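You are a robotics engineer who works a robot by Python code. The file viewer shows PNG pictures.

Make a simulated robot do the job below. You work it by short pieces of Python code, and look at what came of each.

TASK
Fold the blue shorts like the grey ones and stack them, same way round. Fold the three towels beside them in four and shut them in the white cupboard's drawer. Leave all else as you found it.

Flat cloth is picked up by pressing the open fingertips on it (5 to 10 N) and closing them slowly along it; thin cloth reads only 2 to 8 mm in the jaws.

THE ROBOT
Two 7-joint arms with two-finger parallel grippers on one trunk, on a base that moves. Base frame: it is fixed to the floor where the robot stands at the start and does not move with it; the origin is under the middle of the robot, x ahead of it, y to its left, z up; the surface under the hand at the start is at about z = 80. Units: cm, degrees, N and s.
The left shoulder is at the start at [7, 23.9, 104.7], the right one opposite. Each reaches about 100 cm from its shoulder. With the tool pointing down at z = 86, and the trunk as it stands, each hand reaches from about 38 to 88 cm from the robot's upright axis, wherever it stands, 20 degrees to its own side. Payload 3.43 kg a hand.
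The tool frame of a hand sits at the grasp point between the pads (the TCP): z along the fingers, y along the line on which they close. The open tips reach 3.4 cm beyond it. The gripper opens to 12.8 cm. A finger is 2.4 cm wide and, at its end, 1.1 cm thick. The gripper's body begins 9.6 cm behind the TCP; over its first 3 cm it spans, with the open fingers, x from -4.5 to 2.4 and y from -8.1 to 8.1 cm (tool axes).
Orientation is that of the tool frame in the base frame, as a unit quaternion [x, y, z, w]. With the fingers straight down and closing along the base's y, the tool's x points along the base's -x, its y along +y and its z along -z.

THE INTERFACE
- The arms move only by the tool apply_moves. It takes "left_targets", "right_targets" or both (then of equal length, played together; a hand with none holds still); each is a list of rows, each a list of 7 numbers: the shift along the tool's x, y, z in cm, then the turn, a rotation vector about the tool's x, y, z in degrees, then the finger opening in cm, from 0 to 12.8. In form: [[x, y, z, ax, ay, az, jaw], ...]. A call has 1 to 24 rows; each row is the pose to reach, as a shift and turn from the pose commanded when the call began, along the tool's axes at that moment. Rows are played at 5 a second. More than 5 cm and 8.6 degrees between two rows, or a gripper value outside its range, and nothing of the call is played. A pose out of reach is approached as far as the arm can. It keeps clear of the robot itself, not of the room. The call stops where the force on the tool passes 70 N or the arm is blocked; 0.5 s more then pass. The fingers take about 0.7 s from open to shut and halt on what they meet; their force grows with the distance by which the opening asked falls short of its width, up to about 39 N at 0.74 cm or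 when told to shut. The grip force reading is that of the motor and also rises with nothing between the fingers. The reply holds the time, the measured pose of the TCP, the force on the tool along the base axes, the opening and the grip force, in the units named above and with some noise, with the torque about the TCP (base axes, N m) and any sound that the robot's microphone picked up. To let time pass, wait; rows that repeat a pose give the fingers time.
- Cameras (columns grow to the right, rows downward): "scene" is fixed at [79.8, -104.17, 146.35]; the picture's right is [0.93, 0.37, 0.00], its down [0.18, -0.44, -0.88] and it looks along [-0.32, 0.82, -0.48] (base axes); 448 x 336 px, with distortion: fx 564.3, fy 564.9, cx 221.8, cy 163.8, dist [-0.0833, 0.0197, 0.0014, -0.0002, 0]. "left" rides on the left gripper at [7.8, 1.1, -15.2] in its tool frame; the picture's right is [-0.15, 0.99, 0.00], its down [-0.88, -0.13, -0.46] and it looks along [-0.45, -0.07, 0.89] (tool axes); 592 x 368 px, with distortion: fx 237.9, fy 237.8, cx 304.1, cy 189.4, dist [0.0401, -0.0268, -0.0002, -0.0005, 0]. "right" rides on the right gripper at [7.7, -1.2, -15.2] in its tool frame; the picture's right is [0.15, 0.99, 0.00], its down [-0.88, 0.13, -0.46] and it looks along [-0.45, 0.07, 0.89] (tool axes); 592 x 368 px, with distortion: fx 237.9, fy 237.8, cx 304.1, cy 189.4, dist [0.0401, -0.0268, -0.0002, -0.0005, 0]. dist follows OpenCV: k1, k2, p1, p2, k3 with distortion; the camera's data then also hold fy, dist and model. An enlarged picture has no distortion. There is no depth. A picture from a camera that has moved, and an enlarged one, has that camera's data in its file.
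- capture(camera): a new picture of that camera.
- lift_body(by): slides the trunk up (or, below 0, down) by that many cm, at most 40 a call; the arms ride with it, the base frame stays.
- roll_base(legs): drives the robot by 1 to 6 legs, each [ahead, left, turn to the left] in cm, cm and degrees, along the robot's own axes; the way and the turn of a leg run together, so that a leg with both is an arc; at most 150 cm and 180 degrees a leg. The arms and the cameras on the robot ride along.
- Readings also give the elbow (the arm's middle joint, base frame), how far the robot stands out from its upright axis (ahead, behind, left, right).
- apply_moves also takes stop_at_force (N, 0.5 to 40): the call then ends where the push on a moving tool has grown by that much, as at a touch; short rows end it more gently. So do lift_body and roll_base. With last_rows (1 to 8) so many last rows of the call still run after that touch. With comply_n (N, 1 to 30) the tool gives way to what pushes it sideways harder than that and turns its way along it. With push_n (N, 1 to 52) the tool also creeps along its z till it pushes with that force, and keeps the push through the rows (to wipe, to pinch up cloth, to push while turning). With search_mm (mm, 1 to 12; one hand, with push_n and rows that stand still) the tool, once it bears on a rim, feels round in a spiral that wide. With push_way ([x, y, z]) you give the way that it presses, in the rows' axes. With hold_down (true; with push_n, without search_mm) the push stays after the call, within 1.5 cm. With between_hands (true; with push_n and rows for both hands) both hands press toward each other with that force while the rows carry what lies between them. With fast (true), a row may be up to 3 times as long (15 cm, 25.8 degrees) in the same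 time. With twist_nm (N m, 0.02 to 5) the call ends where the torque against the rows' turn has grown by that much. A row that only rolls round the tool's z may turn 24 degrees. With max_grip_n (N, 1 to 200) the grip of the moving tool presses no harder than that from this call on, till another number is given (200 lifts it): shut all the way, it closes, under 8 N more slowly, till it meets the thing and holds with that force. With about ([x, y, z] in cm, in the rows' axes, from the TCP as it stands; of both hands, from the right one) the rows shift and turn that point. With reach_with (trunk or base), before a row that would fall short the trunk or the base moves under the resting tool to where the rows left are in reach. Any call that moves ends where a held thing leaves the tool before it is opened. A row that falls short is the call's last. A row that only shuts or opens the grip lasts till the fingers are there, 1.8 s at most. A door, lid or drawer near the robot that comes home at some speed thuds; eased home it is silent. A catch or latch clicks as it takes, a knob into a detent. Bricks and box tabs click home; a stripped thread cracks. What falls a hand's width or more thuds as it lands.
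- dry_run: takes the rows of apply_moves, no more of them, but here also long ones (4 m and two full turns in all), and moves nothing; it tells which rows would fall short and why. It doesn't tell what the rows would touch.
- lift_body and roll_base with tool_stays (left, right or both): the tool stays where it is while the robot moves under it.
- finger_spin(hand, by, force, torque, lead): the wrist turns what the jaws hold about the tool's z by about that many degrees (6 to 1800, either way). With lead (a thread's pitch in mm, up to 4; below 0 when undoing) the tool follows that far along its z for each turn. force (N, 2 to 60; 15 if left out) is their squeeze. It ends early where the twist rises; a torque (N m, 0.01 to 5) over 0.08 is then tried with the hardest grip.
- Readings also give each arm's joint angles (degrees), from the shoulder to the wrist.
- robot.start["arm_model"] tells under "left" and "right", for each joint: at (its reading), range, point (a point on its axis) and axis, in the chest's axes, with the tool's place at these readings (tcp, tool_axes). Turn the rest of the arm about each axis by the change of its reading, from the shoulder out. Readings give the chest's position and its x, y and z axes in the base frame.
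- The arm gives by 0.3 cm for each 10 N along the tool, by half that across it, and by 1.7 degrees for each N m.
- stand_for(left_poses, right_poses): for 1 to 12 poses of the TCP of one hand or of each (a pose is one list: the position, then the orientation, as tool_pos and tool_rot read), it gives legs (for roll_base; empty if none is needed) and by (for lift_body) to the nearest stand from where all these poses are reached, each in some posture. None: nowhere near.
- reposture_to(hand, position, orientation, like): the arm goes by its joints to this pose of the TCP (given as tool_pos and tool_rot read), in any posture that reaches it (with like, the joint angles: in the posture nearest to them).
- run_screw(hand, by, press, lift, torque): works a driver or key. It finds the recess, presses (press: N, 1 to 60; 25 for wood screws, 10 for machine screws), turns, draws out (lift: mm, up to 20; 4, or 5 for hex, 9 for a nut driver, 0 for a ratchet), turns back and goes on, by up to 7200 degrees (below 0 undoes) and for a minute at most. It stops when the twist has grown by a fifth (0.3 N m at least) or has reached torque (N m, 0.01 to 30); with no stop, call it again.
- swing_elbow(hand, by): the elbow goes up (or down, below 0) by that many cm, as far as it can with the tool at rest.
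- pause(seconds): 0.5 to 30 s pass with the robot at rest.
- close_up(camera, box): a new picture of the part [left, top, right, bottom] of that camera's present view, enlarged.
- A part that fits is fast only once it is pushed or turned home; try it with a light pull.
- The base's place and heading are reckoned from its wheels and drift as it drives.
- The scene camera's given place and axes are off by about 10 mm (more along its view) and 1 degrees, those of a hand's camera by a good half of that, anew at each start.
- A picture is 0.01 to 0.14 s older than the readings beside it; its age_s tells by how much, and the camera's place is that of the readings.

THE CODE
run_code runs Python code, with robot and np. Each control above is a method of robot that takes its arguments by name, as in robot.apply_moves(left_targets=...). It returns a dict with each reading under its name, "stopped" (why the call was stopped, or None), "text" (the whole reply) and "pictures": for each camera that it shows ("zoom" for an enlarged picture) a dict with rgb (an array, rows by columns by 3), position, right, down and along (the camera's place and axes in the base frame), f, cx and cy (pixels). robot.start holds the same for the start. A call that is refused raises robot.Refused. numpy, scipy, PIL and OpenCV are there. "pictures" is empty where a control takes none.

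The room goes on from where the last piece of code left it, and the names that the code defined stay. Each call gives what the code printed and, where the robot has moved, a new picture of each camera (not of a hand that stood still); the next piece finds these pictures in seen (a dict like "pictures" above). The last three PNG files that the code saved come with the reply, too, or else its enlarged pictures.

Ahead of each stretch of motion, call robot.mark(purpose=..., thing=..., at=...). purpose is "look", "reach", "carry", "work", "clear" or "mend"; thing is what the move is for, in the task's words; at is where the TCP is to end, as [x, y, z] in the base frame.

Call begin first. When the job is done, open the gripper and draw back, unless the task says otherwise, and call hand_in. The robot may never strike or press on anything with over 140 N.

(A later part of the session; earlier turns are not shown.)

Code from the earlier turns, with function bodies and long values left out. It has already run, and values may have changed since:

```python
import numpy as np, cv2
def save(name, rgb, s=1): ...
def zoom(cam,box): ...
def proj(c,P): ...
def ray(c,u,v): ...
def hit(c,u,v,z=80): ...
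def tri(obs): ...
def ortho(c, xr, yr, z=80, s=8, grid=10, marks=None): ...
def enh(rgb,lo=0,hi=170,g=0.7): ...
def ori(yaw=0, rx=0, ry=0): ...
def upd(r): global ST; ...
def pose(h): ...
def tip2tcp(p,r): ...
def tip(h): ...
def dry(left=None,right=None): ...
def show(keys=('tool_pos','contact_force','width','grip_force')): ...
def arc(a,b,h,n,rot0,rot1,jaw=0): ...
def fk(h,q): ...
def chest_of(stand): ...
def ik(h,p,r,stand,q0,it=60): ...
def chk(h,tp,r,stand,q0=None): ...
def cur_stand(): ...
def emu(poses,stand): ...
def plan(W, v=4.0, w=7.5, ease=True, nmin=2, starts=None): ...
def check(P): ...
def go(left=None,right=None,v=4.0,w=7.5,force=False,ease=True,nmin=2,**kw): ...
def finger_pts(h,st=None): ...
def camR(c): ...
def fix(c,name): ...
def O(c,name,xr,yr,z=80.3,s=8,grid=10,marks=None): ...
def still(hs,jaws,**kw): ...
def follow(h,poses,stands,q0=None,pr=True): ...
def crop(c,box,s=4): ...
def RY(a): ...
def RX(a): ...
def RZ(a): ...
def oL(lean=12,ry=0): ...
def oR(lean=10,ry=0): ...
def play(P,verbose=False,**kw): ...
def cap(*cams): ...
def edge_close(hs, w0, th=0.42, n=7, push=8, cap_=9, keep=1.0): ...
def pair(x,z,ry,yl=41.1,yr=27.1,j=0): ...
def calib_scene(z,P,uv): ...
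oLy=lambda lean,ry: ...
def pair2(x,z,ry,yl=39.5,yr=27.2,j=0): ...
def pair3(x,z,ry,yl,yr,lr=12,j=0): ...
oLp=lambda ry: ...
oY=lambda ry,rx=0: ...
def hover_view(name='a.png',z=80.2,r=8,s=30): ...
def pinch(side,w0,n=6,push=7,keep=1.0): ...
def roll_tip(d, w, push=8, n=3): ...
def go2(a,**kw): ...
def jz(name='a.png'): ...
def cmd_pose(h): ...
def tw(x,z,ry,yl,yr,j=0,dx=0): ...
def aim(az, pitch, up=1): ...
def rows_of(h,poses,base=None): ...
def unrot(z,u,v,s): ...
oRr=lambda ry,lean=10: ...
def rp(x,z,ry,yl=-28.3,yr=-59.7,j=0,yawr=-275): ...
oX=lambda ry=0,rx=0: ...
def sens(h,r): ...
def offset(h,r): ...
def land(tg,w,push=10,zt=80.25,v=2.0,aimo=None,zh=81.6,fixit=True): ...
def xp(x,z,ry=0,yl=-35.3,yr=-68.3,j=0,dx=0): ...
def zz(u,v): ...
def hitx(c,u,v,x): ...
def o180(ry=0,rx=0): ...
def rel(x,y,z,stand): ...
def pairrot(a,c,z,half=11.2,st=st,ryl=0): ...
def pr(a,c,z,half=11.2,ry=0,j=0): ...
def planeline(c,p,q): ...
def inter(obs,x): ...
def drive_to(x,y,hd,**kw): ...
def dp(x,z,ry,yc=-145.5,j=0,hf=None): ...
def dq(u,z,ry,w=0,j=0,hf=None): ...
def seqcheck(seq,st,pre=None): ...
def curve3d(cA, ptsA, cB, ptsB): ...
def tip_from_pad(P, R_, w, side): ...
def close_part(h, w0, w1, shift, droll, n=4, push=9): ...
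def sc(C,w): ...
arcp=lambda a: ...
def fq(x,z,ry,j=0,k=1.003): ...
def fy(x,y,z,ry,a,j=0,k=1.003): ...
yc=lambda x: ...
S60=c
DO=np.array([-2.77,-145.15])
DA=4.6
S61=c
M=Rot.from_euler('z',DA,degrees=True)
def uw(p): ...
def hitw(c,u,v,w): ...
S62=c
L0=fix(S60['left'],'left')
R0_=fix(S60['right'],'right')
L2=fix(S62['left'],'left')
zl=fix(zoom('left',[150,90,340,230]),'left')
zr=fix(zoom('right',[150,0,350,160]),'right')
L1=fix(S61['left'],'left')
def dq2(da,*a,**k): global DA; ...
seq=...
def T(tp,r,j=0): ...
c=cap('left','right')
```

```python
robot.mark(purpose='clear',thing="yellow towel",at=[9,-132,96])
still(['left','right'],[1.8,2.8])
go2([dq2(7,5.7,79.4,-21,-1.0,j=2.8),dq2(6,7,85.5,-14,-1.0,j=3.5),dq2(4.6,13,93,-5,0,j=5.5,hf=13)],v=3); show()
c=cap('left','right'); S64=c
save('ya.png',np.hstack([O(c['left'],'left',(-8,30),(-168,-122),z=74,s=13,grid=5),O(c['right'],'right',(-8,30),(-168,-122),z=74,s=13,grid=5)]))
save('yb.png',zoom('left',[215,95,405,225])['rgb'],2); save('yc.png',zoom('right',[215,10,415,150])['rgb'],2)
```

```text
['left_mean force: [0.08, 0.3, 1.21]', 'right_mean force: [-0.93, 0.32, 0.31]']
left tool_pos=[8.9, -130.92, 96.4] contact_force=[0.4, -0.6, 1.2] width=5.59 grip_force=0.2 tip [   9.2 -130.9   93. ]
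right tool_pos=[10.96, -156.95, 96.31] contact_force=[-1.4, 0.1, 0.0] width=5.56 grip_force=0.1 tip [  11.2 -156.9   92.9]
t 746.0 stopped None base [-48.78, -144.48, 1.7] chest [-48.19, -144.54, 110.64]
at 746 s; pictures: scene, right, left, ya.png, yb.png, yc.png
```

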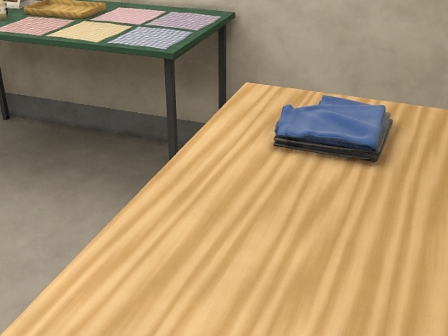

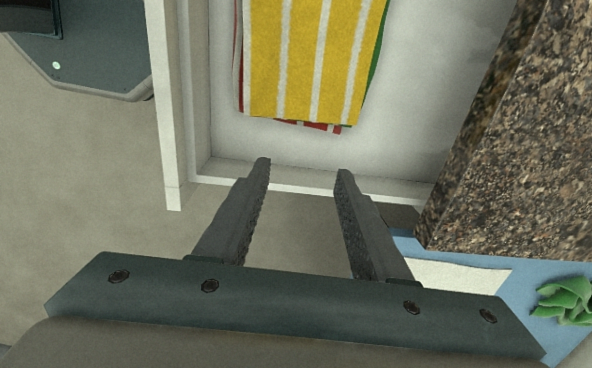

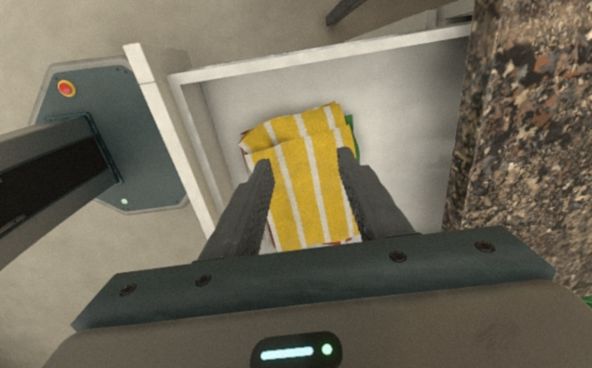

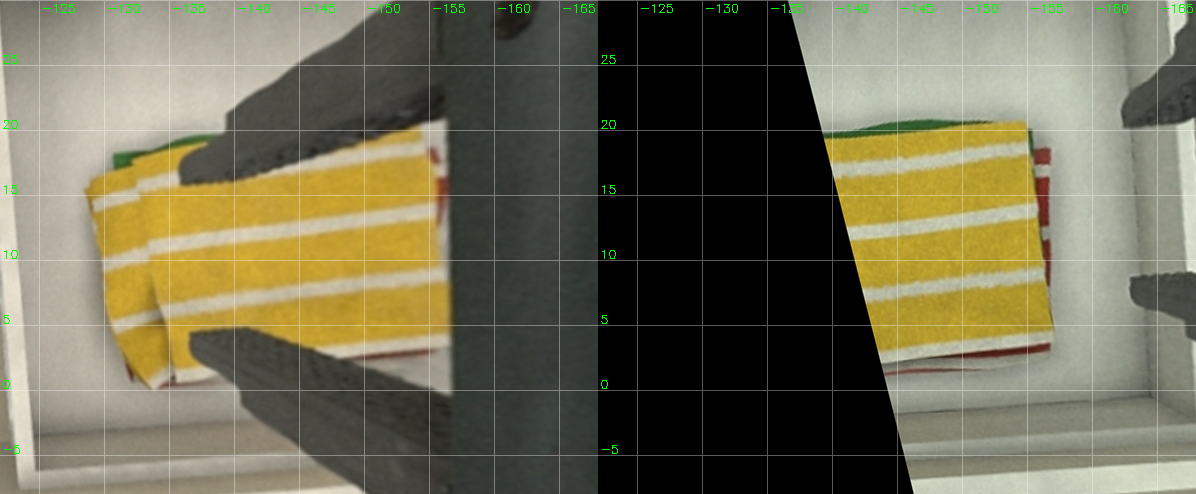

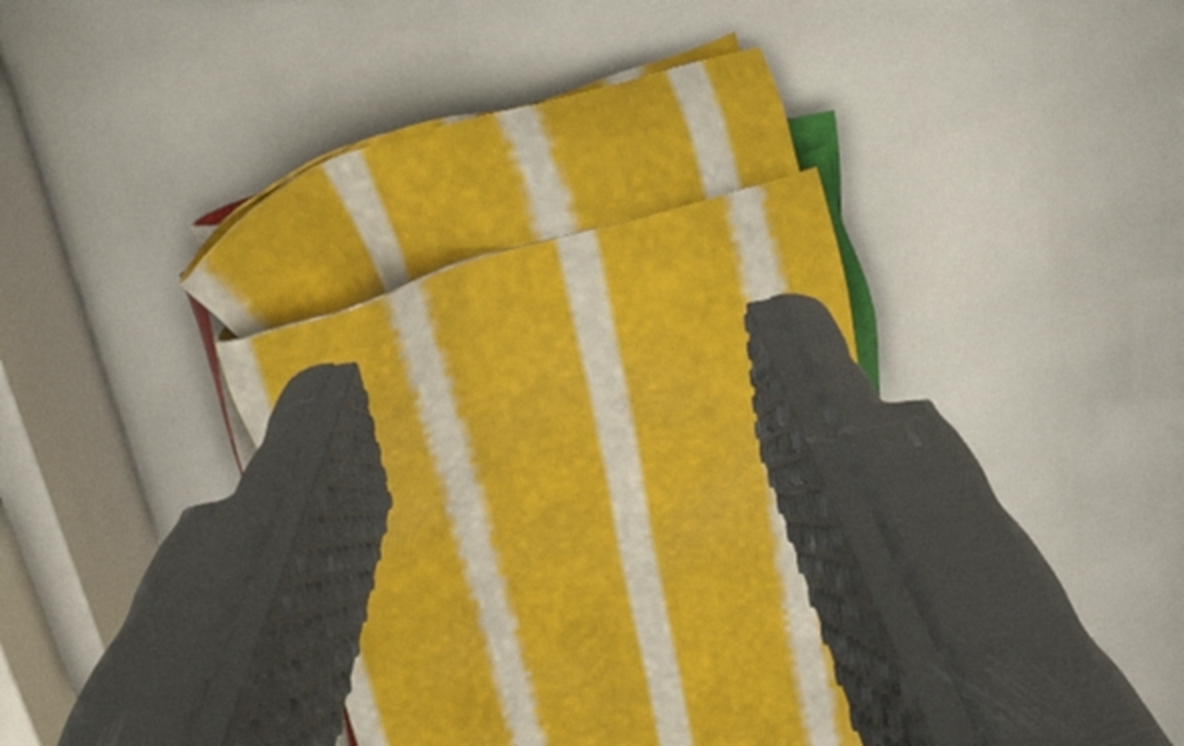

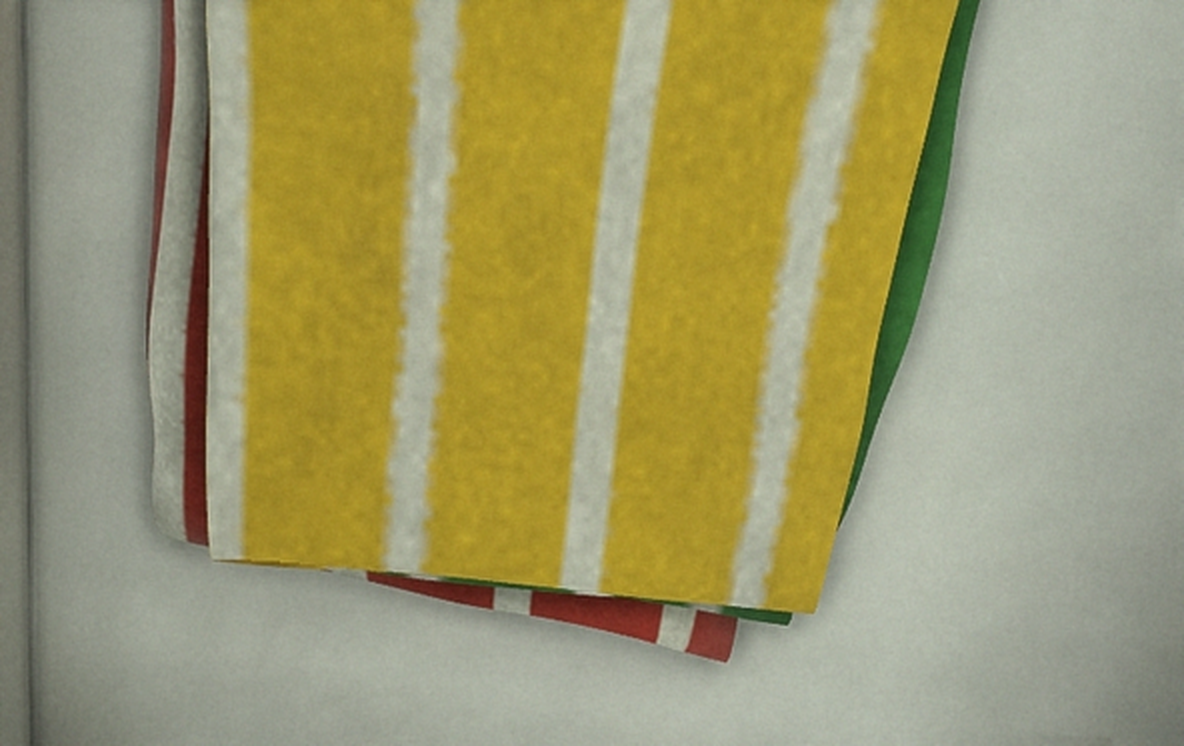

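```python
L4=fix(S64['left'],'left'); R4=fix(S64['right'],'right')
print('outer',uw(hit(L4,122.5,45.5,82.3)),uw(hit(R4,167.5,210.5,82.3)),'inner',uw(hit(L4,138,42.5,82.3)),uw(hit(R4,181,210,82.3)))
print('yellow far right',uw(tri([(L4,361,240.5),(R4,352.5,124.5)])[0]),'near right',uw(tri([(L4,281,253),(R4,250.5,115.5)])[0]))
def P3(u,w,z): return [*(DO+M.apply([u,w,0])[:2]),z]
def test(W,v=3):
    P=plan({'right':W},v=v); return check(P),len(P['right'])
for w_,l0 in [(-10,-8),(-10,-15),(-13,-10),(-13,-20),(-16,-15)]:
    W=[(P3(-4,w_-1,89),M*oX(l0),0),(P3(-6.5,w_,84),M*oX(l0),0),(P3(-5.5,w_,79),M*oX(l0),0),(P3(15,w_,78.5),M*oX(-28),0),(P3(36,w_,78),M*oX(-40),0)]
    print(w_,l0,test(W))
```

```text
outer [-2.7 24.9 82.3] [ -2.7 -24.7  82.3] inner [-1.1 24.9 82.3] [ -1.  -24.4  82.3]
yellow far right [ 21.9 -11.3  75.5] near right [  6.3 -12.3  74.1]
-10 -8 (True, 25)
DRY: right hand would fall short: row 7, 8, 9, 10, 11 (row 7: joint 4 at its end (1 is at the shoulder); short by 1.0 cm and 1.0 degrees; another posture of the arm reaches the last pose; with reach_with the robot looks for a place from which the rows are in reach) of 24
-10 -15 (False, 25)
DRY: right hand would fall short: row 8, 9, 10 (row 8: joint 4 at its end (1 is at the shoulder); short by 2.2 cm and 0.0 degrees; another posture of the arm reaches the last pose; with reach_with the robot looks for a place from which the rows are in reach) of 24
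-13 -10 (False, 25)
DRY: right hand would fall short: row 6, 7, 8, 9, 10, 11, 12 (row 6: joint 4 at its end (1 is at the shoulder); short by 1.0 cm and 1.0 degrees; another posture of the arm reaches the last pose; with reach_with the robot looks for a place from which the rows are in reach) of 24
-13 -20 (False, 25)
DRY: right hand would fall short: row 7, 8, 9, 10, 11, 12 (row 7: joint 4 at its end (1 is at the shoulder); short by 1.8 cm and 1.0 degrees; another posture of the arm reaches the last pose; with reach_with the robot looks for a place from which the rows are in reach) of 24
-16 -15 (False, 25)
at 746 s; pictures: scene
```

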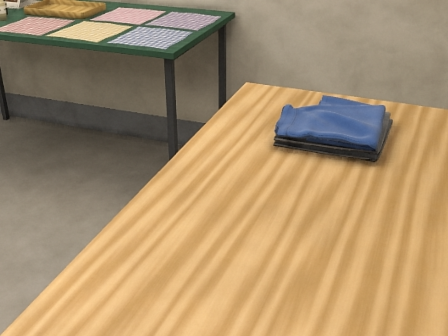

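```python
w_=-10
WA=[(P3(2,-12,90.5),M*oX(-6),1.5),(P3(-5.8,-10.3,86),M*oX(-7),0),(P3(-5.6,w_,78.8),M*oX(-8),0)]
WB=[(P3(-3.2,w_,78.5),M*oX(-10),0),(P3(14,w_,77),M*oX(-30),0),(P3(31,w_,75.2),M*oX(-47),0)]
WC=[(P3(36.5,w_,75.2),M*oX(-47),0)]
print(test(WA),test(WA+WB),test(WA+WB+WC))
```

```text
(True, 11) (True, 23) (True, 25)
at 746 s; pictures: scene
```

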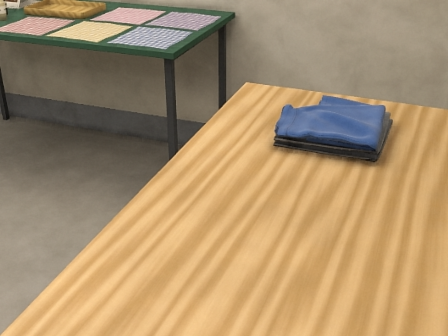

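```python
WA=[(P3(2,-12,90.5),M*oX(-6),1.5),(P3(-5.8,-10.3,86),M*oX(-7),0),(P3(-5.7,w_,77),M*oX(-8),0)]
WB=[(P3(-3.2,w_,76.6),M*oX(-10),0),(P3(14,w_,76),M*oX(-30),0),(P3(29.5,w_,75.3),M*oX(-47),0)]
assert test(WA+WB)[0]
robot.mark(purpose='reach',thing="white cupboard's drawer",at=list(tip2tcp(WA[-1][0],WA[-1][1])))
go(right=WA,v=3.2); show()
robot.mark(purpose='work',thing="white cupboard's drawer (push it shut)",at=list(tip2tcp(P3(35,w_,75.3),M*oX(-47))))
go(right=WB,v=1.8); show()
c=cap('left','right'); S65=c; save('ya.png',np.vstack([c['left']['rgb'],c['right']['rgb']]),1.7)
```

```text
left tool_pos=[8.89, -130.92, 96.39] contact_force=[0.0, -0.6, 1.2] width=5.59 grip_force=0.0 tip [   9.2 -130.9   93. ]
right tool_pos=[-8.07, -155.65, 80.33] contact_force=[-0.9, 0.0, 0.5] width=0.0 grip_force=12.9 tip [  -7.6 -155.6   77. ]
t 749.0 stopped None base [-48.78, -144.48, 1.7] chest [-48.22, -144.53, 110.68]
left tool_pos=[8.89, -130.94, 96.42] contact_force=[0.2, -0.5, 1.7] width=5.59 grip_force=0.2 tip [   9.2 -130.9   93. ]
right tool_pos=[24.87, -152.95, 77.67] contact_force=[-5.4, -0.9, 2.5] width=0.0 grip_force=13.5 tip [  27.3 -152.8   75.3]
t 753.4 stopped None base [-48.78, -144.48, 1.7] chest [-48.23, -144.52, 110.57]
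at 753 s; pictures: scene, right, ya.png
```

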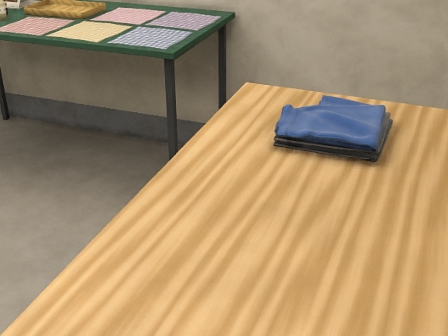

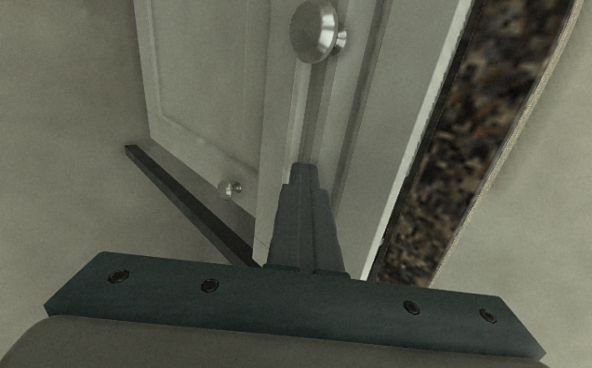

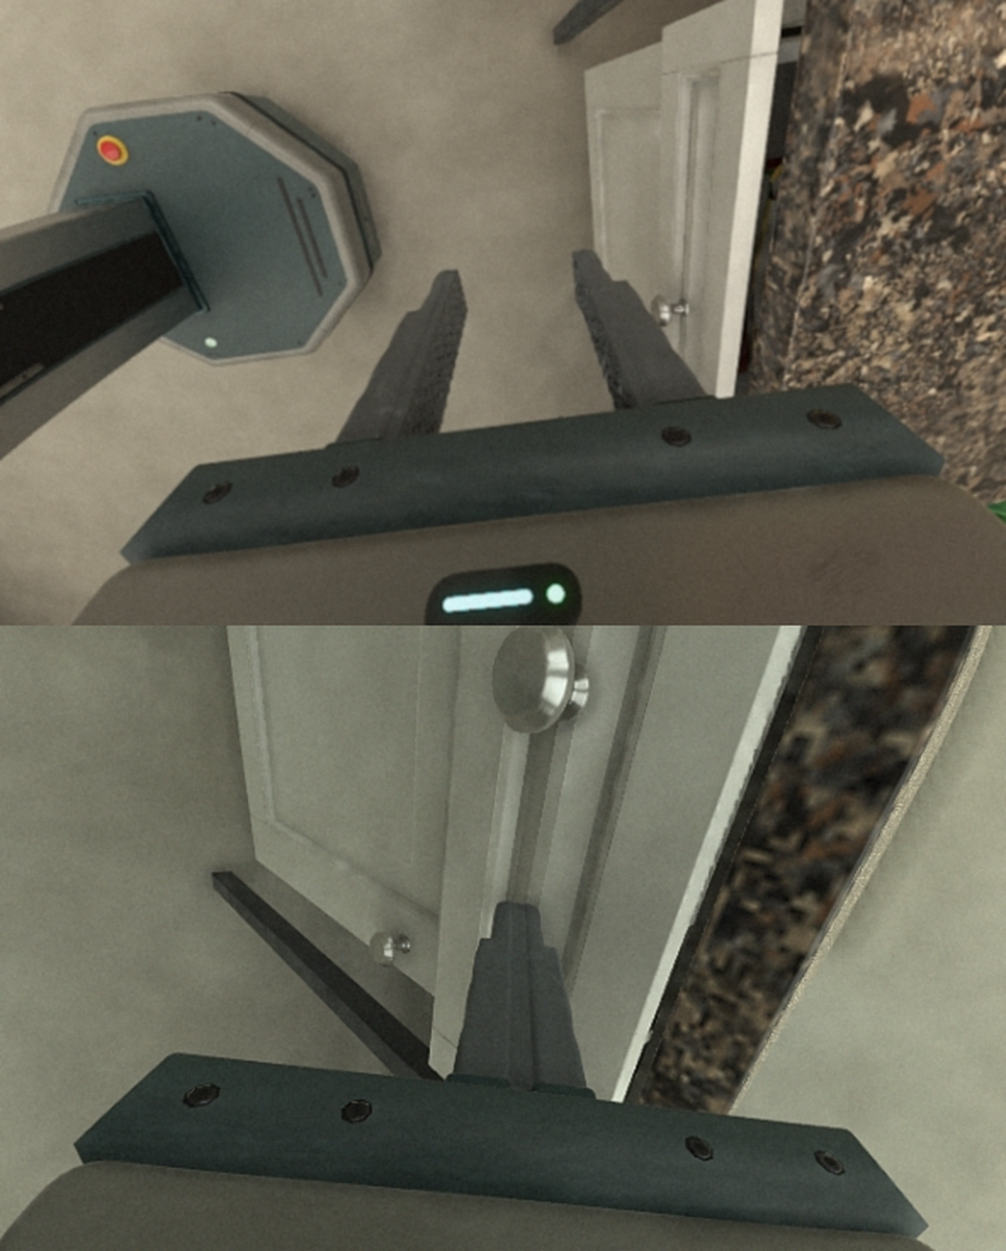

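```python
P=plan({'right':[(P3(37.6,w_,75.4),M*oX(-47),0)]},v=0.5,ease=False); print(len(P['right'])); assert check(P)
r=play(P,stop_at_force=9); show(); print(uw(tip('right'))); print([l for l in r['text'].split('\n') if 'sound' in l.lower() or 'hear' in l.lower()])
c=cap('left','right'); S66=c; save('ya.png',np.vstack([c['left']['rgb'],c['right']['rgb']]),1.7); save('yb.png',zoom('left',[330,0,510,130])['rgb'],2)
```

```text
17
['heard: click', "stopped in row 15 (right hand): the force on the tool changed by as much as was asked; the commanded pose now lies on the row's line, as far along as the tool got"]
STOPPED stopped in row 15 (right hand): the force on the tool changed by as much as was asked; the commanded pose now lies on the row's line, as far along as the tool got
left tool_pos=[8.95, -130.93, 96.37] contact_force=[-0.3, 0.0, 1.3] width=5.59 grip_force=0.0 tip [   9.2 -130.9   93. ]
right tool_pos=[30.68, -152.45, 77.75] contact_force=[-3.8, -1.5, 0.6] width=0.0 grip_force=13.4 tip [  33.1 -152.3   75.4]
t 756.9 stopped stopped in row 15 (right hand): the force on the tool changed by as much as was asked; the commanded pose now lies on the row's line, as far along as the tool got base [-48.76, -144.48, 1.7] chest [-48.15, -144.53, 110.66]
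[ 35.2 -10.   75.4]
['heard: click']
at 757 s; pictures: scene, right, ya.png, yb.png
```

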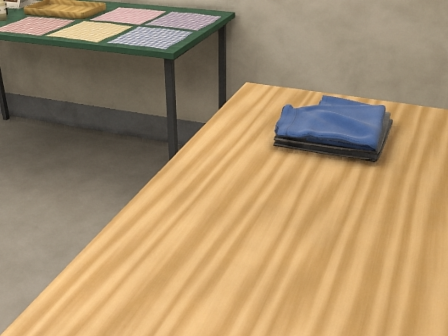

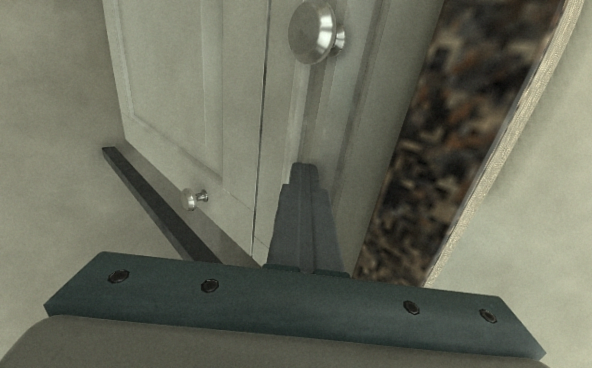

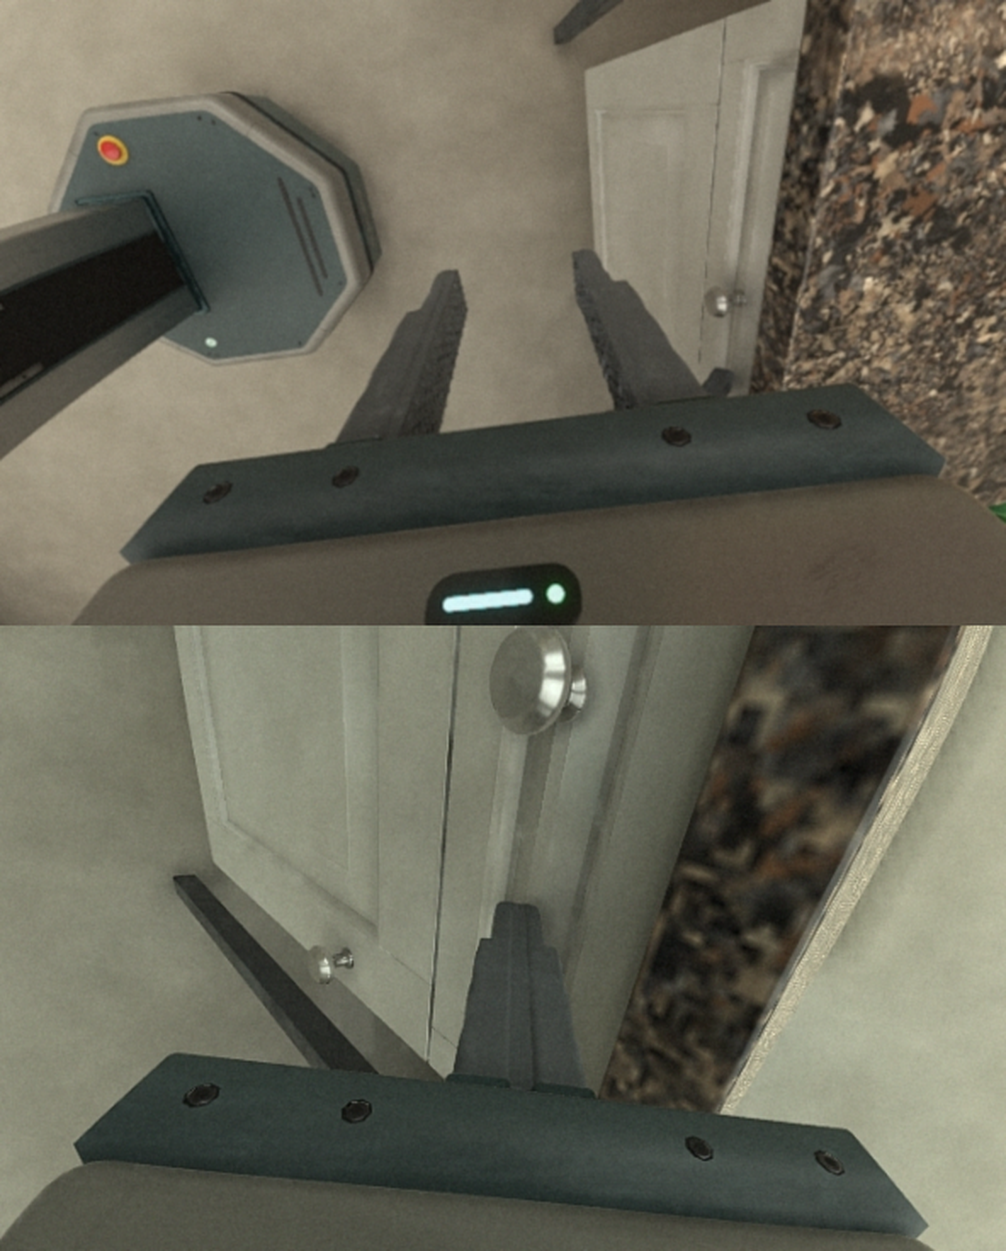

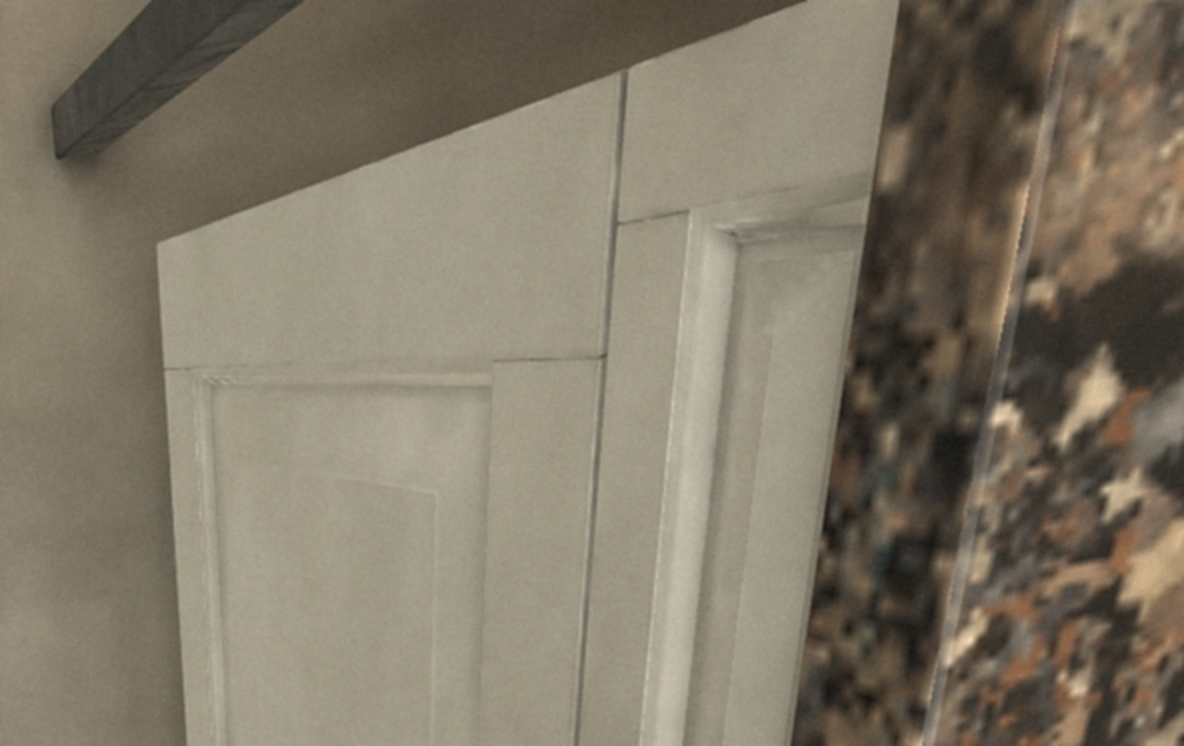

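```python
W=[(P3(27,w_,77.5),M*oX(-45),0),(P3(13,-13,90),M*oX(-15),6)]
robot.mark(purpose='clear',thing="white cupboard's drawer",at=list(tip2tcp(W[-1][0],W[-1][1])))
go(right=W,v=3); show()
c=cap(); save('ya.png',zoom('left',[330,0,510,200])['rgb'],2); save('yb.png',zoom('scene',[255,75,415,180])['rgb'],2)
```

```text
left tool_pos=[8.92, -130.96, 96.39] contact_force=[0.1, -0.7, 1.3] width=5.59 grip_force=0.1 tip [   9.2 -131.    93. ]
right tool_pos=[10.25, -157.26, 93.26] contact_force=[-1.0, 0.0, -0.1] width=5.95 grip_force=0.0 tip [  11.1 -157.2   90. ]
t 759.8 stopped None base [-48.78, -144.48, 1.7] chest [-48.2, -144.54, 110.62]
at 760 s; pictures: scene, right, ya.png, yb.png
```

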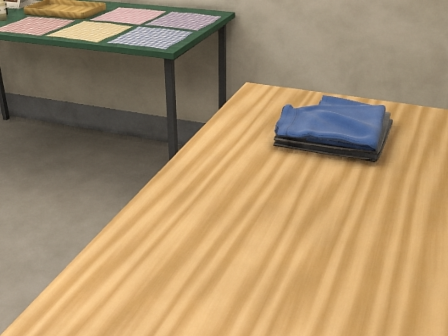

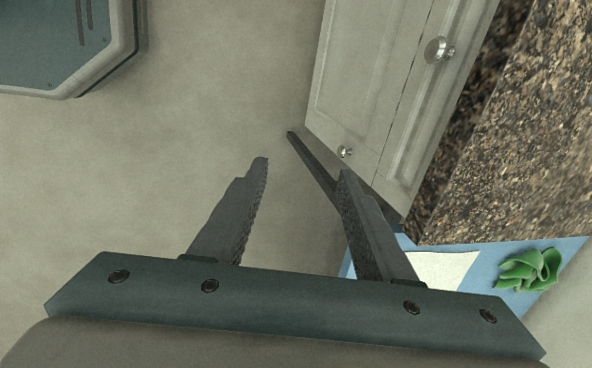

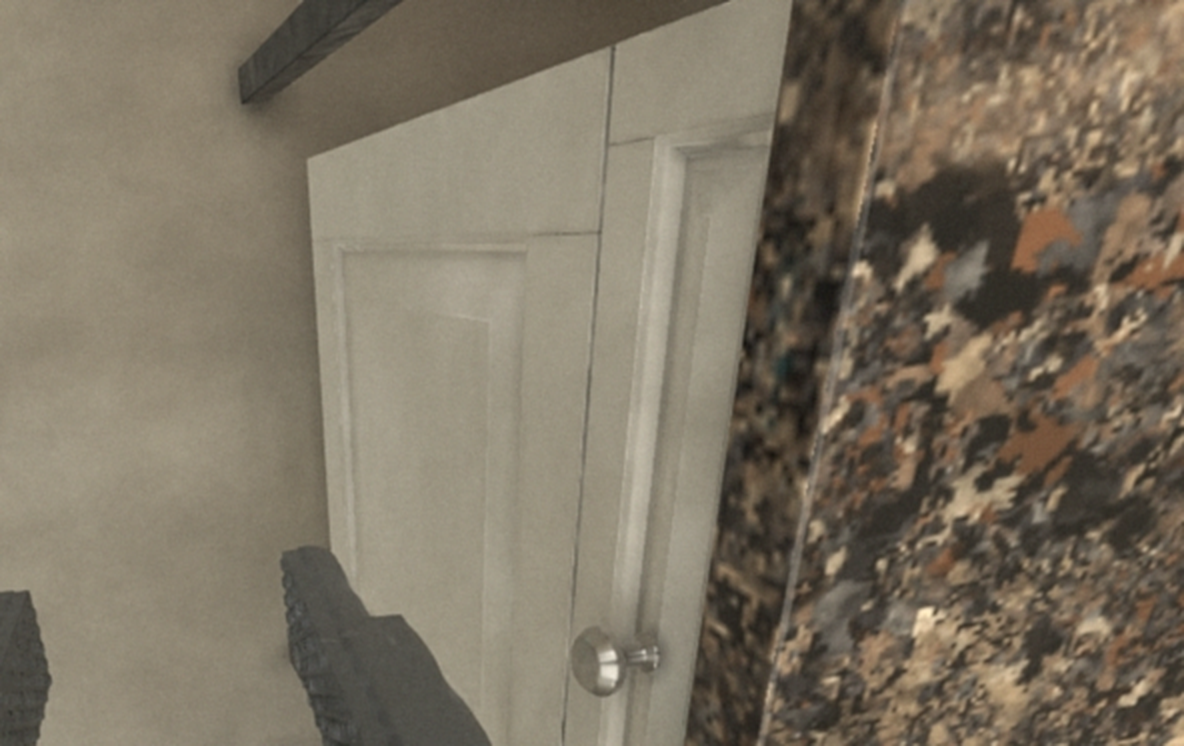

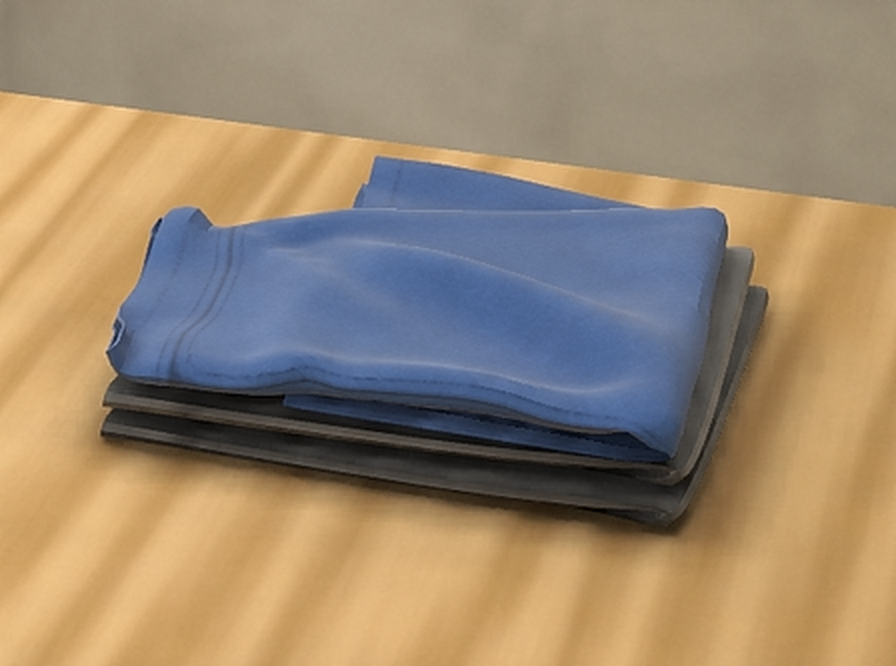

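Request:
hand_in()

```text
Handed in.
```

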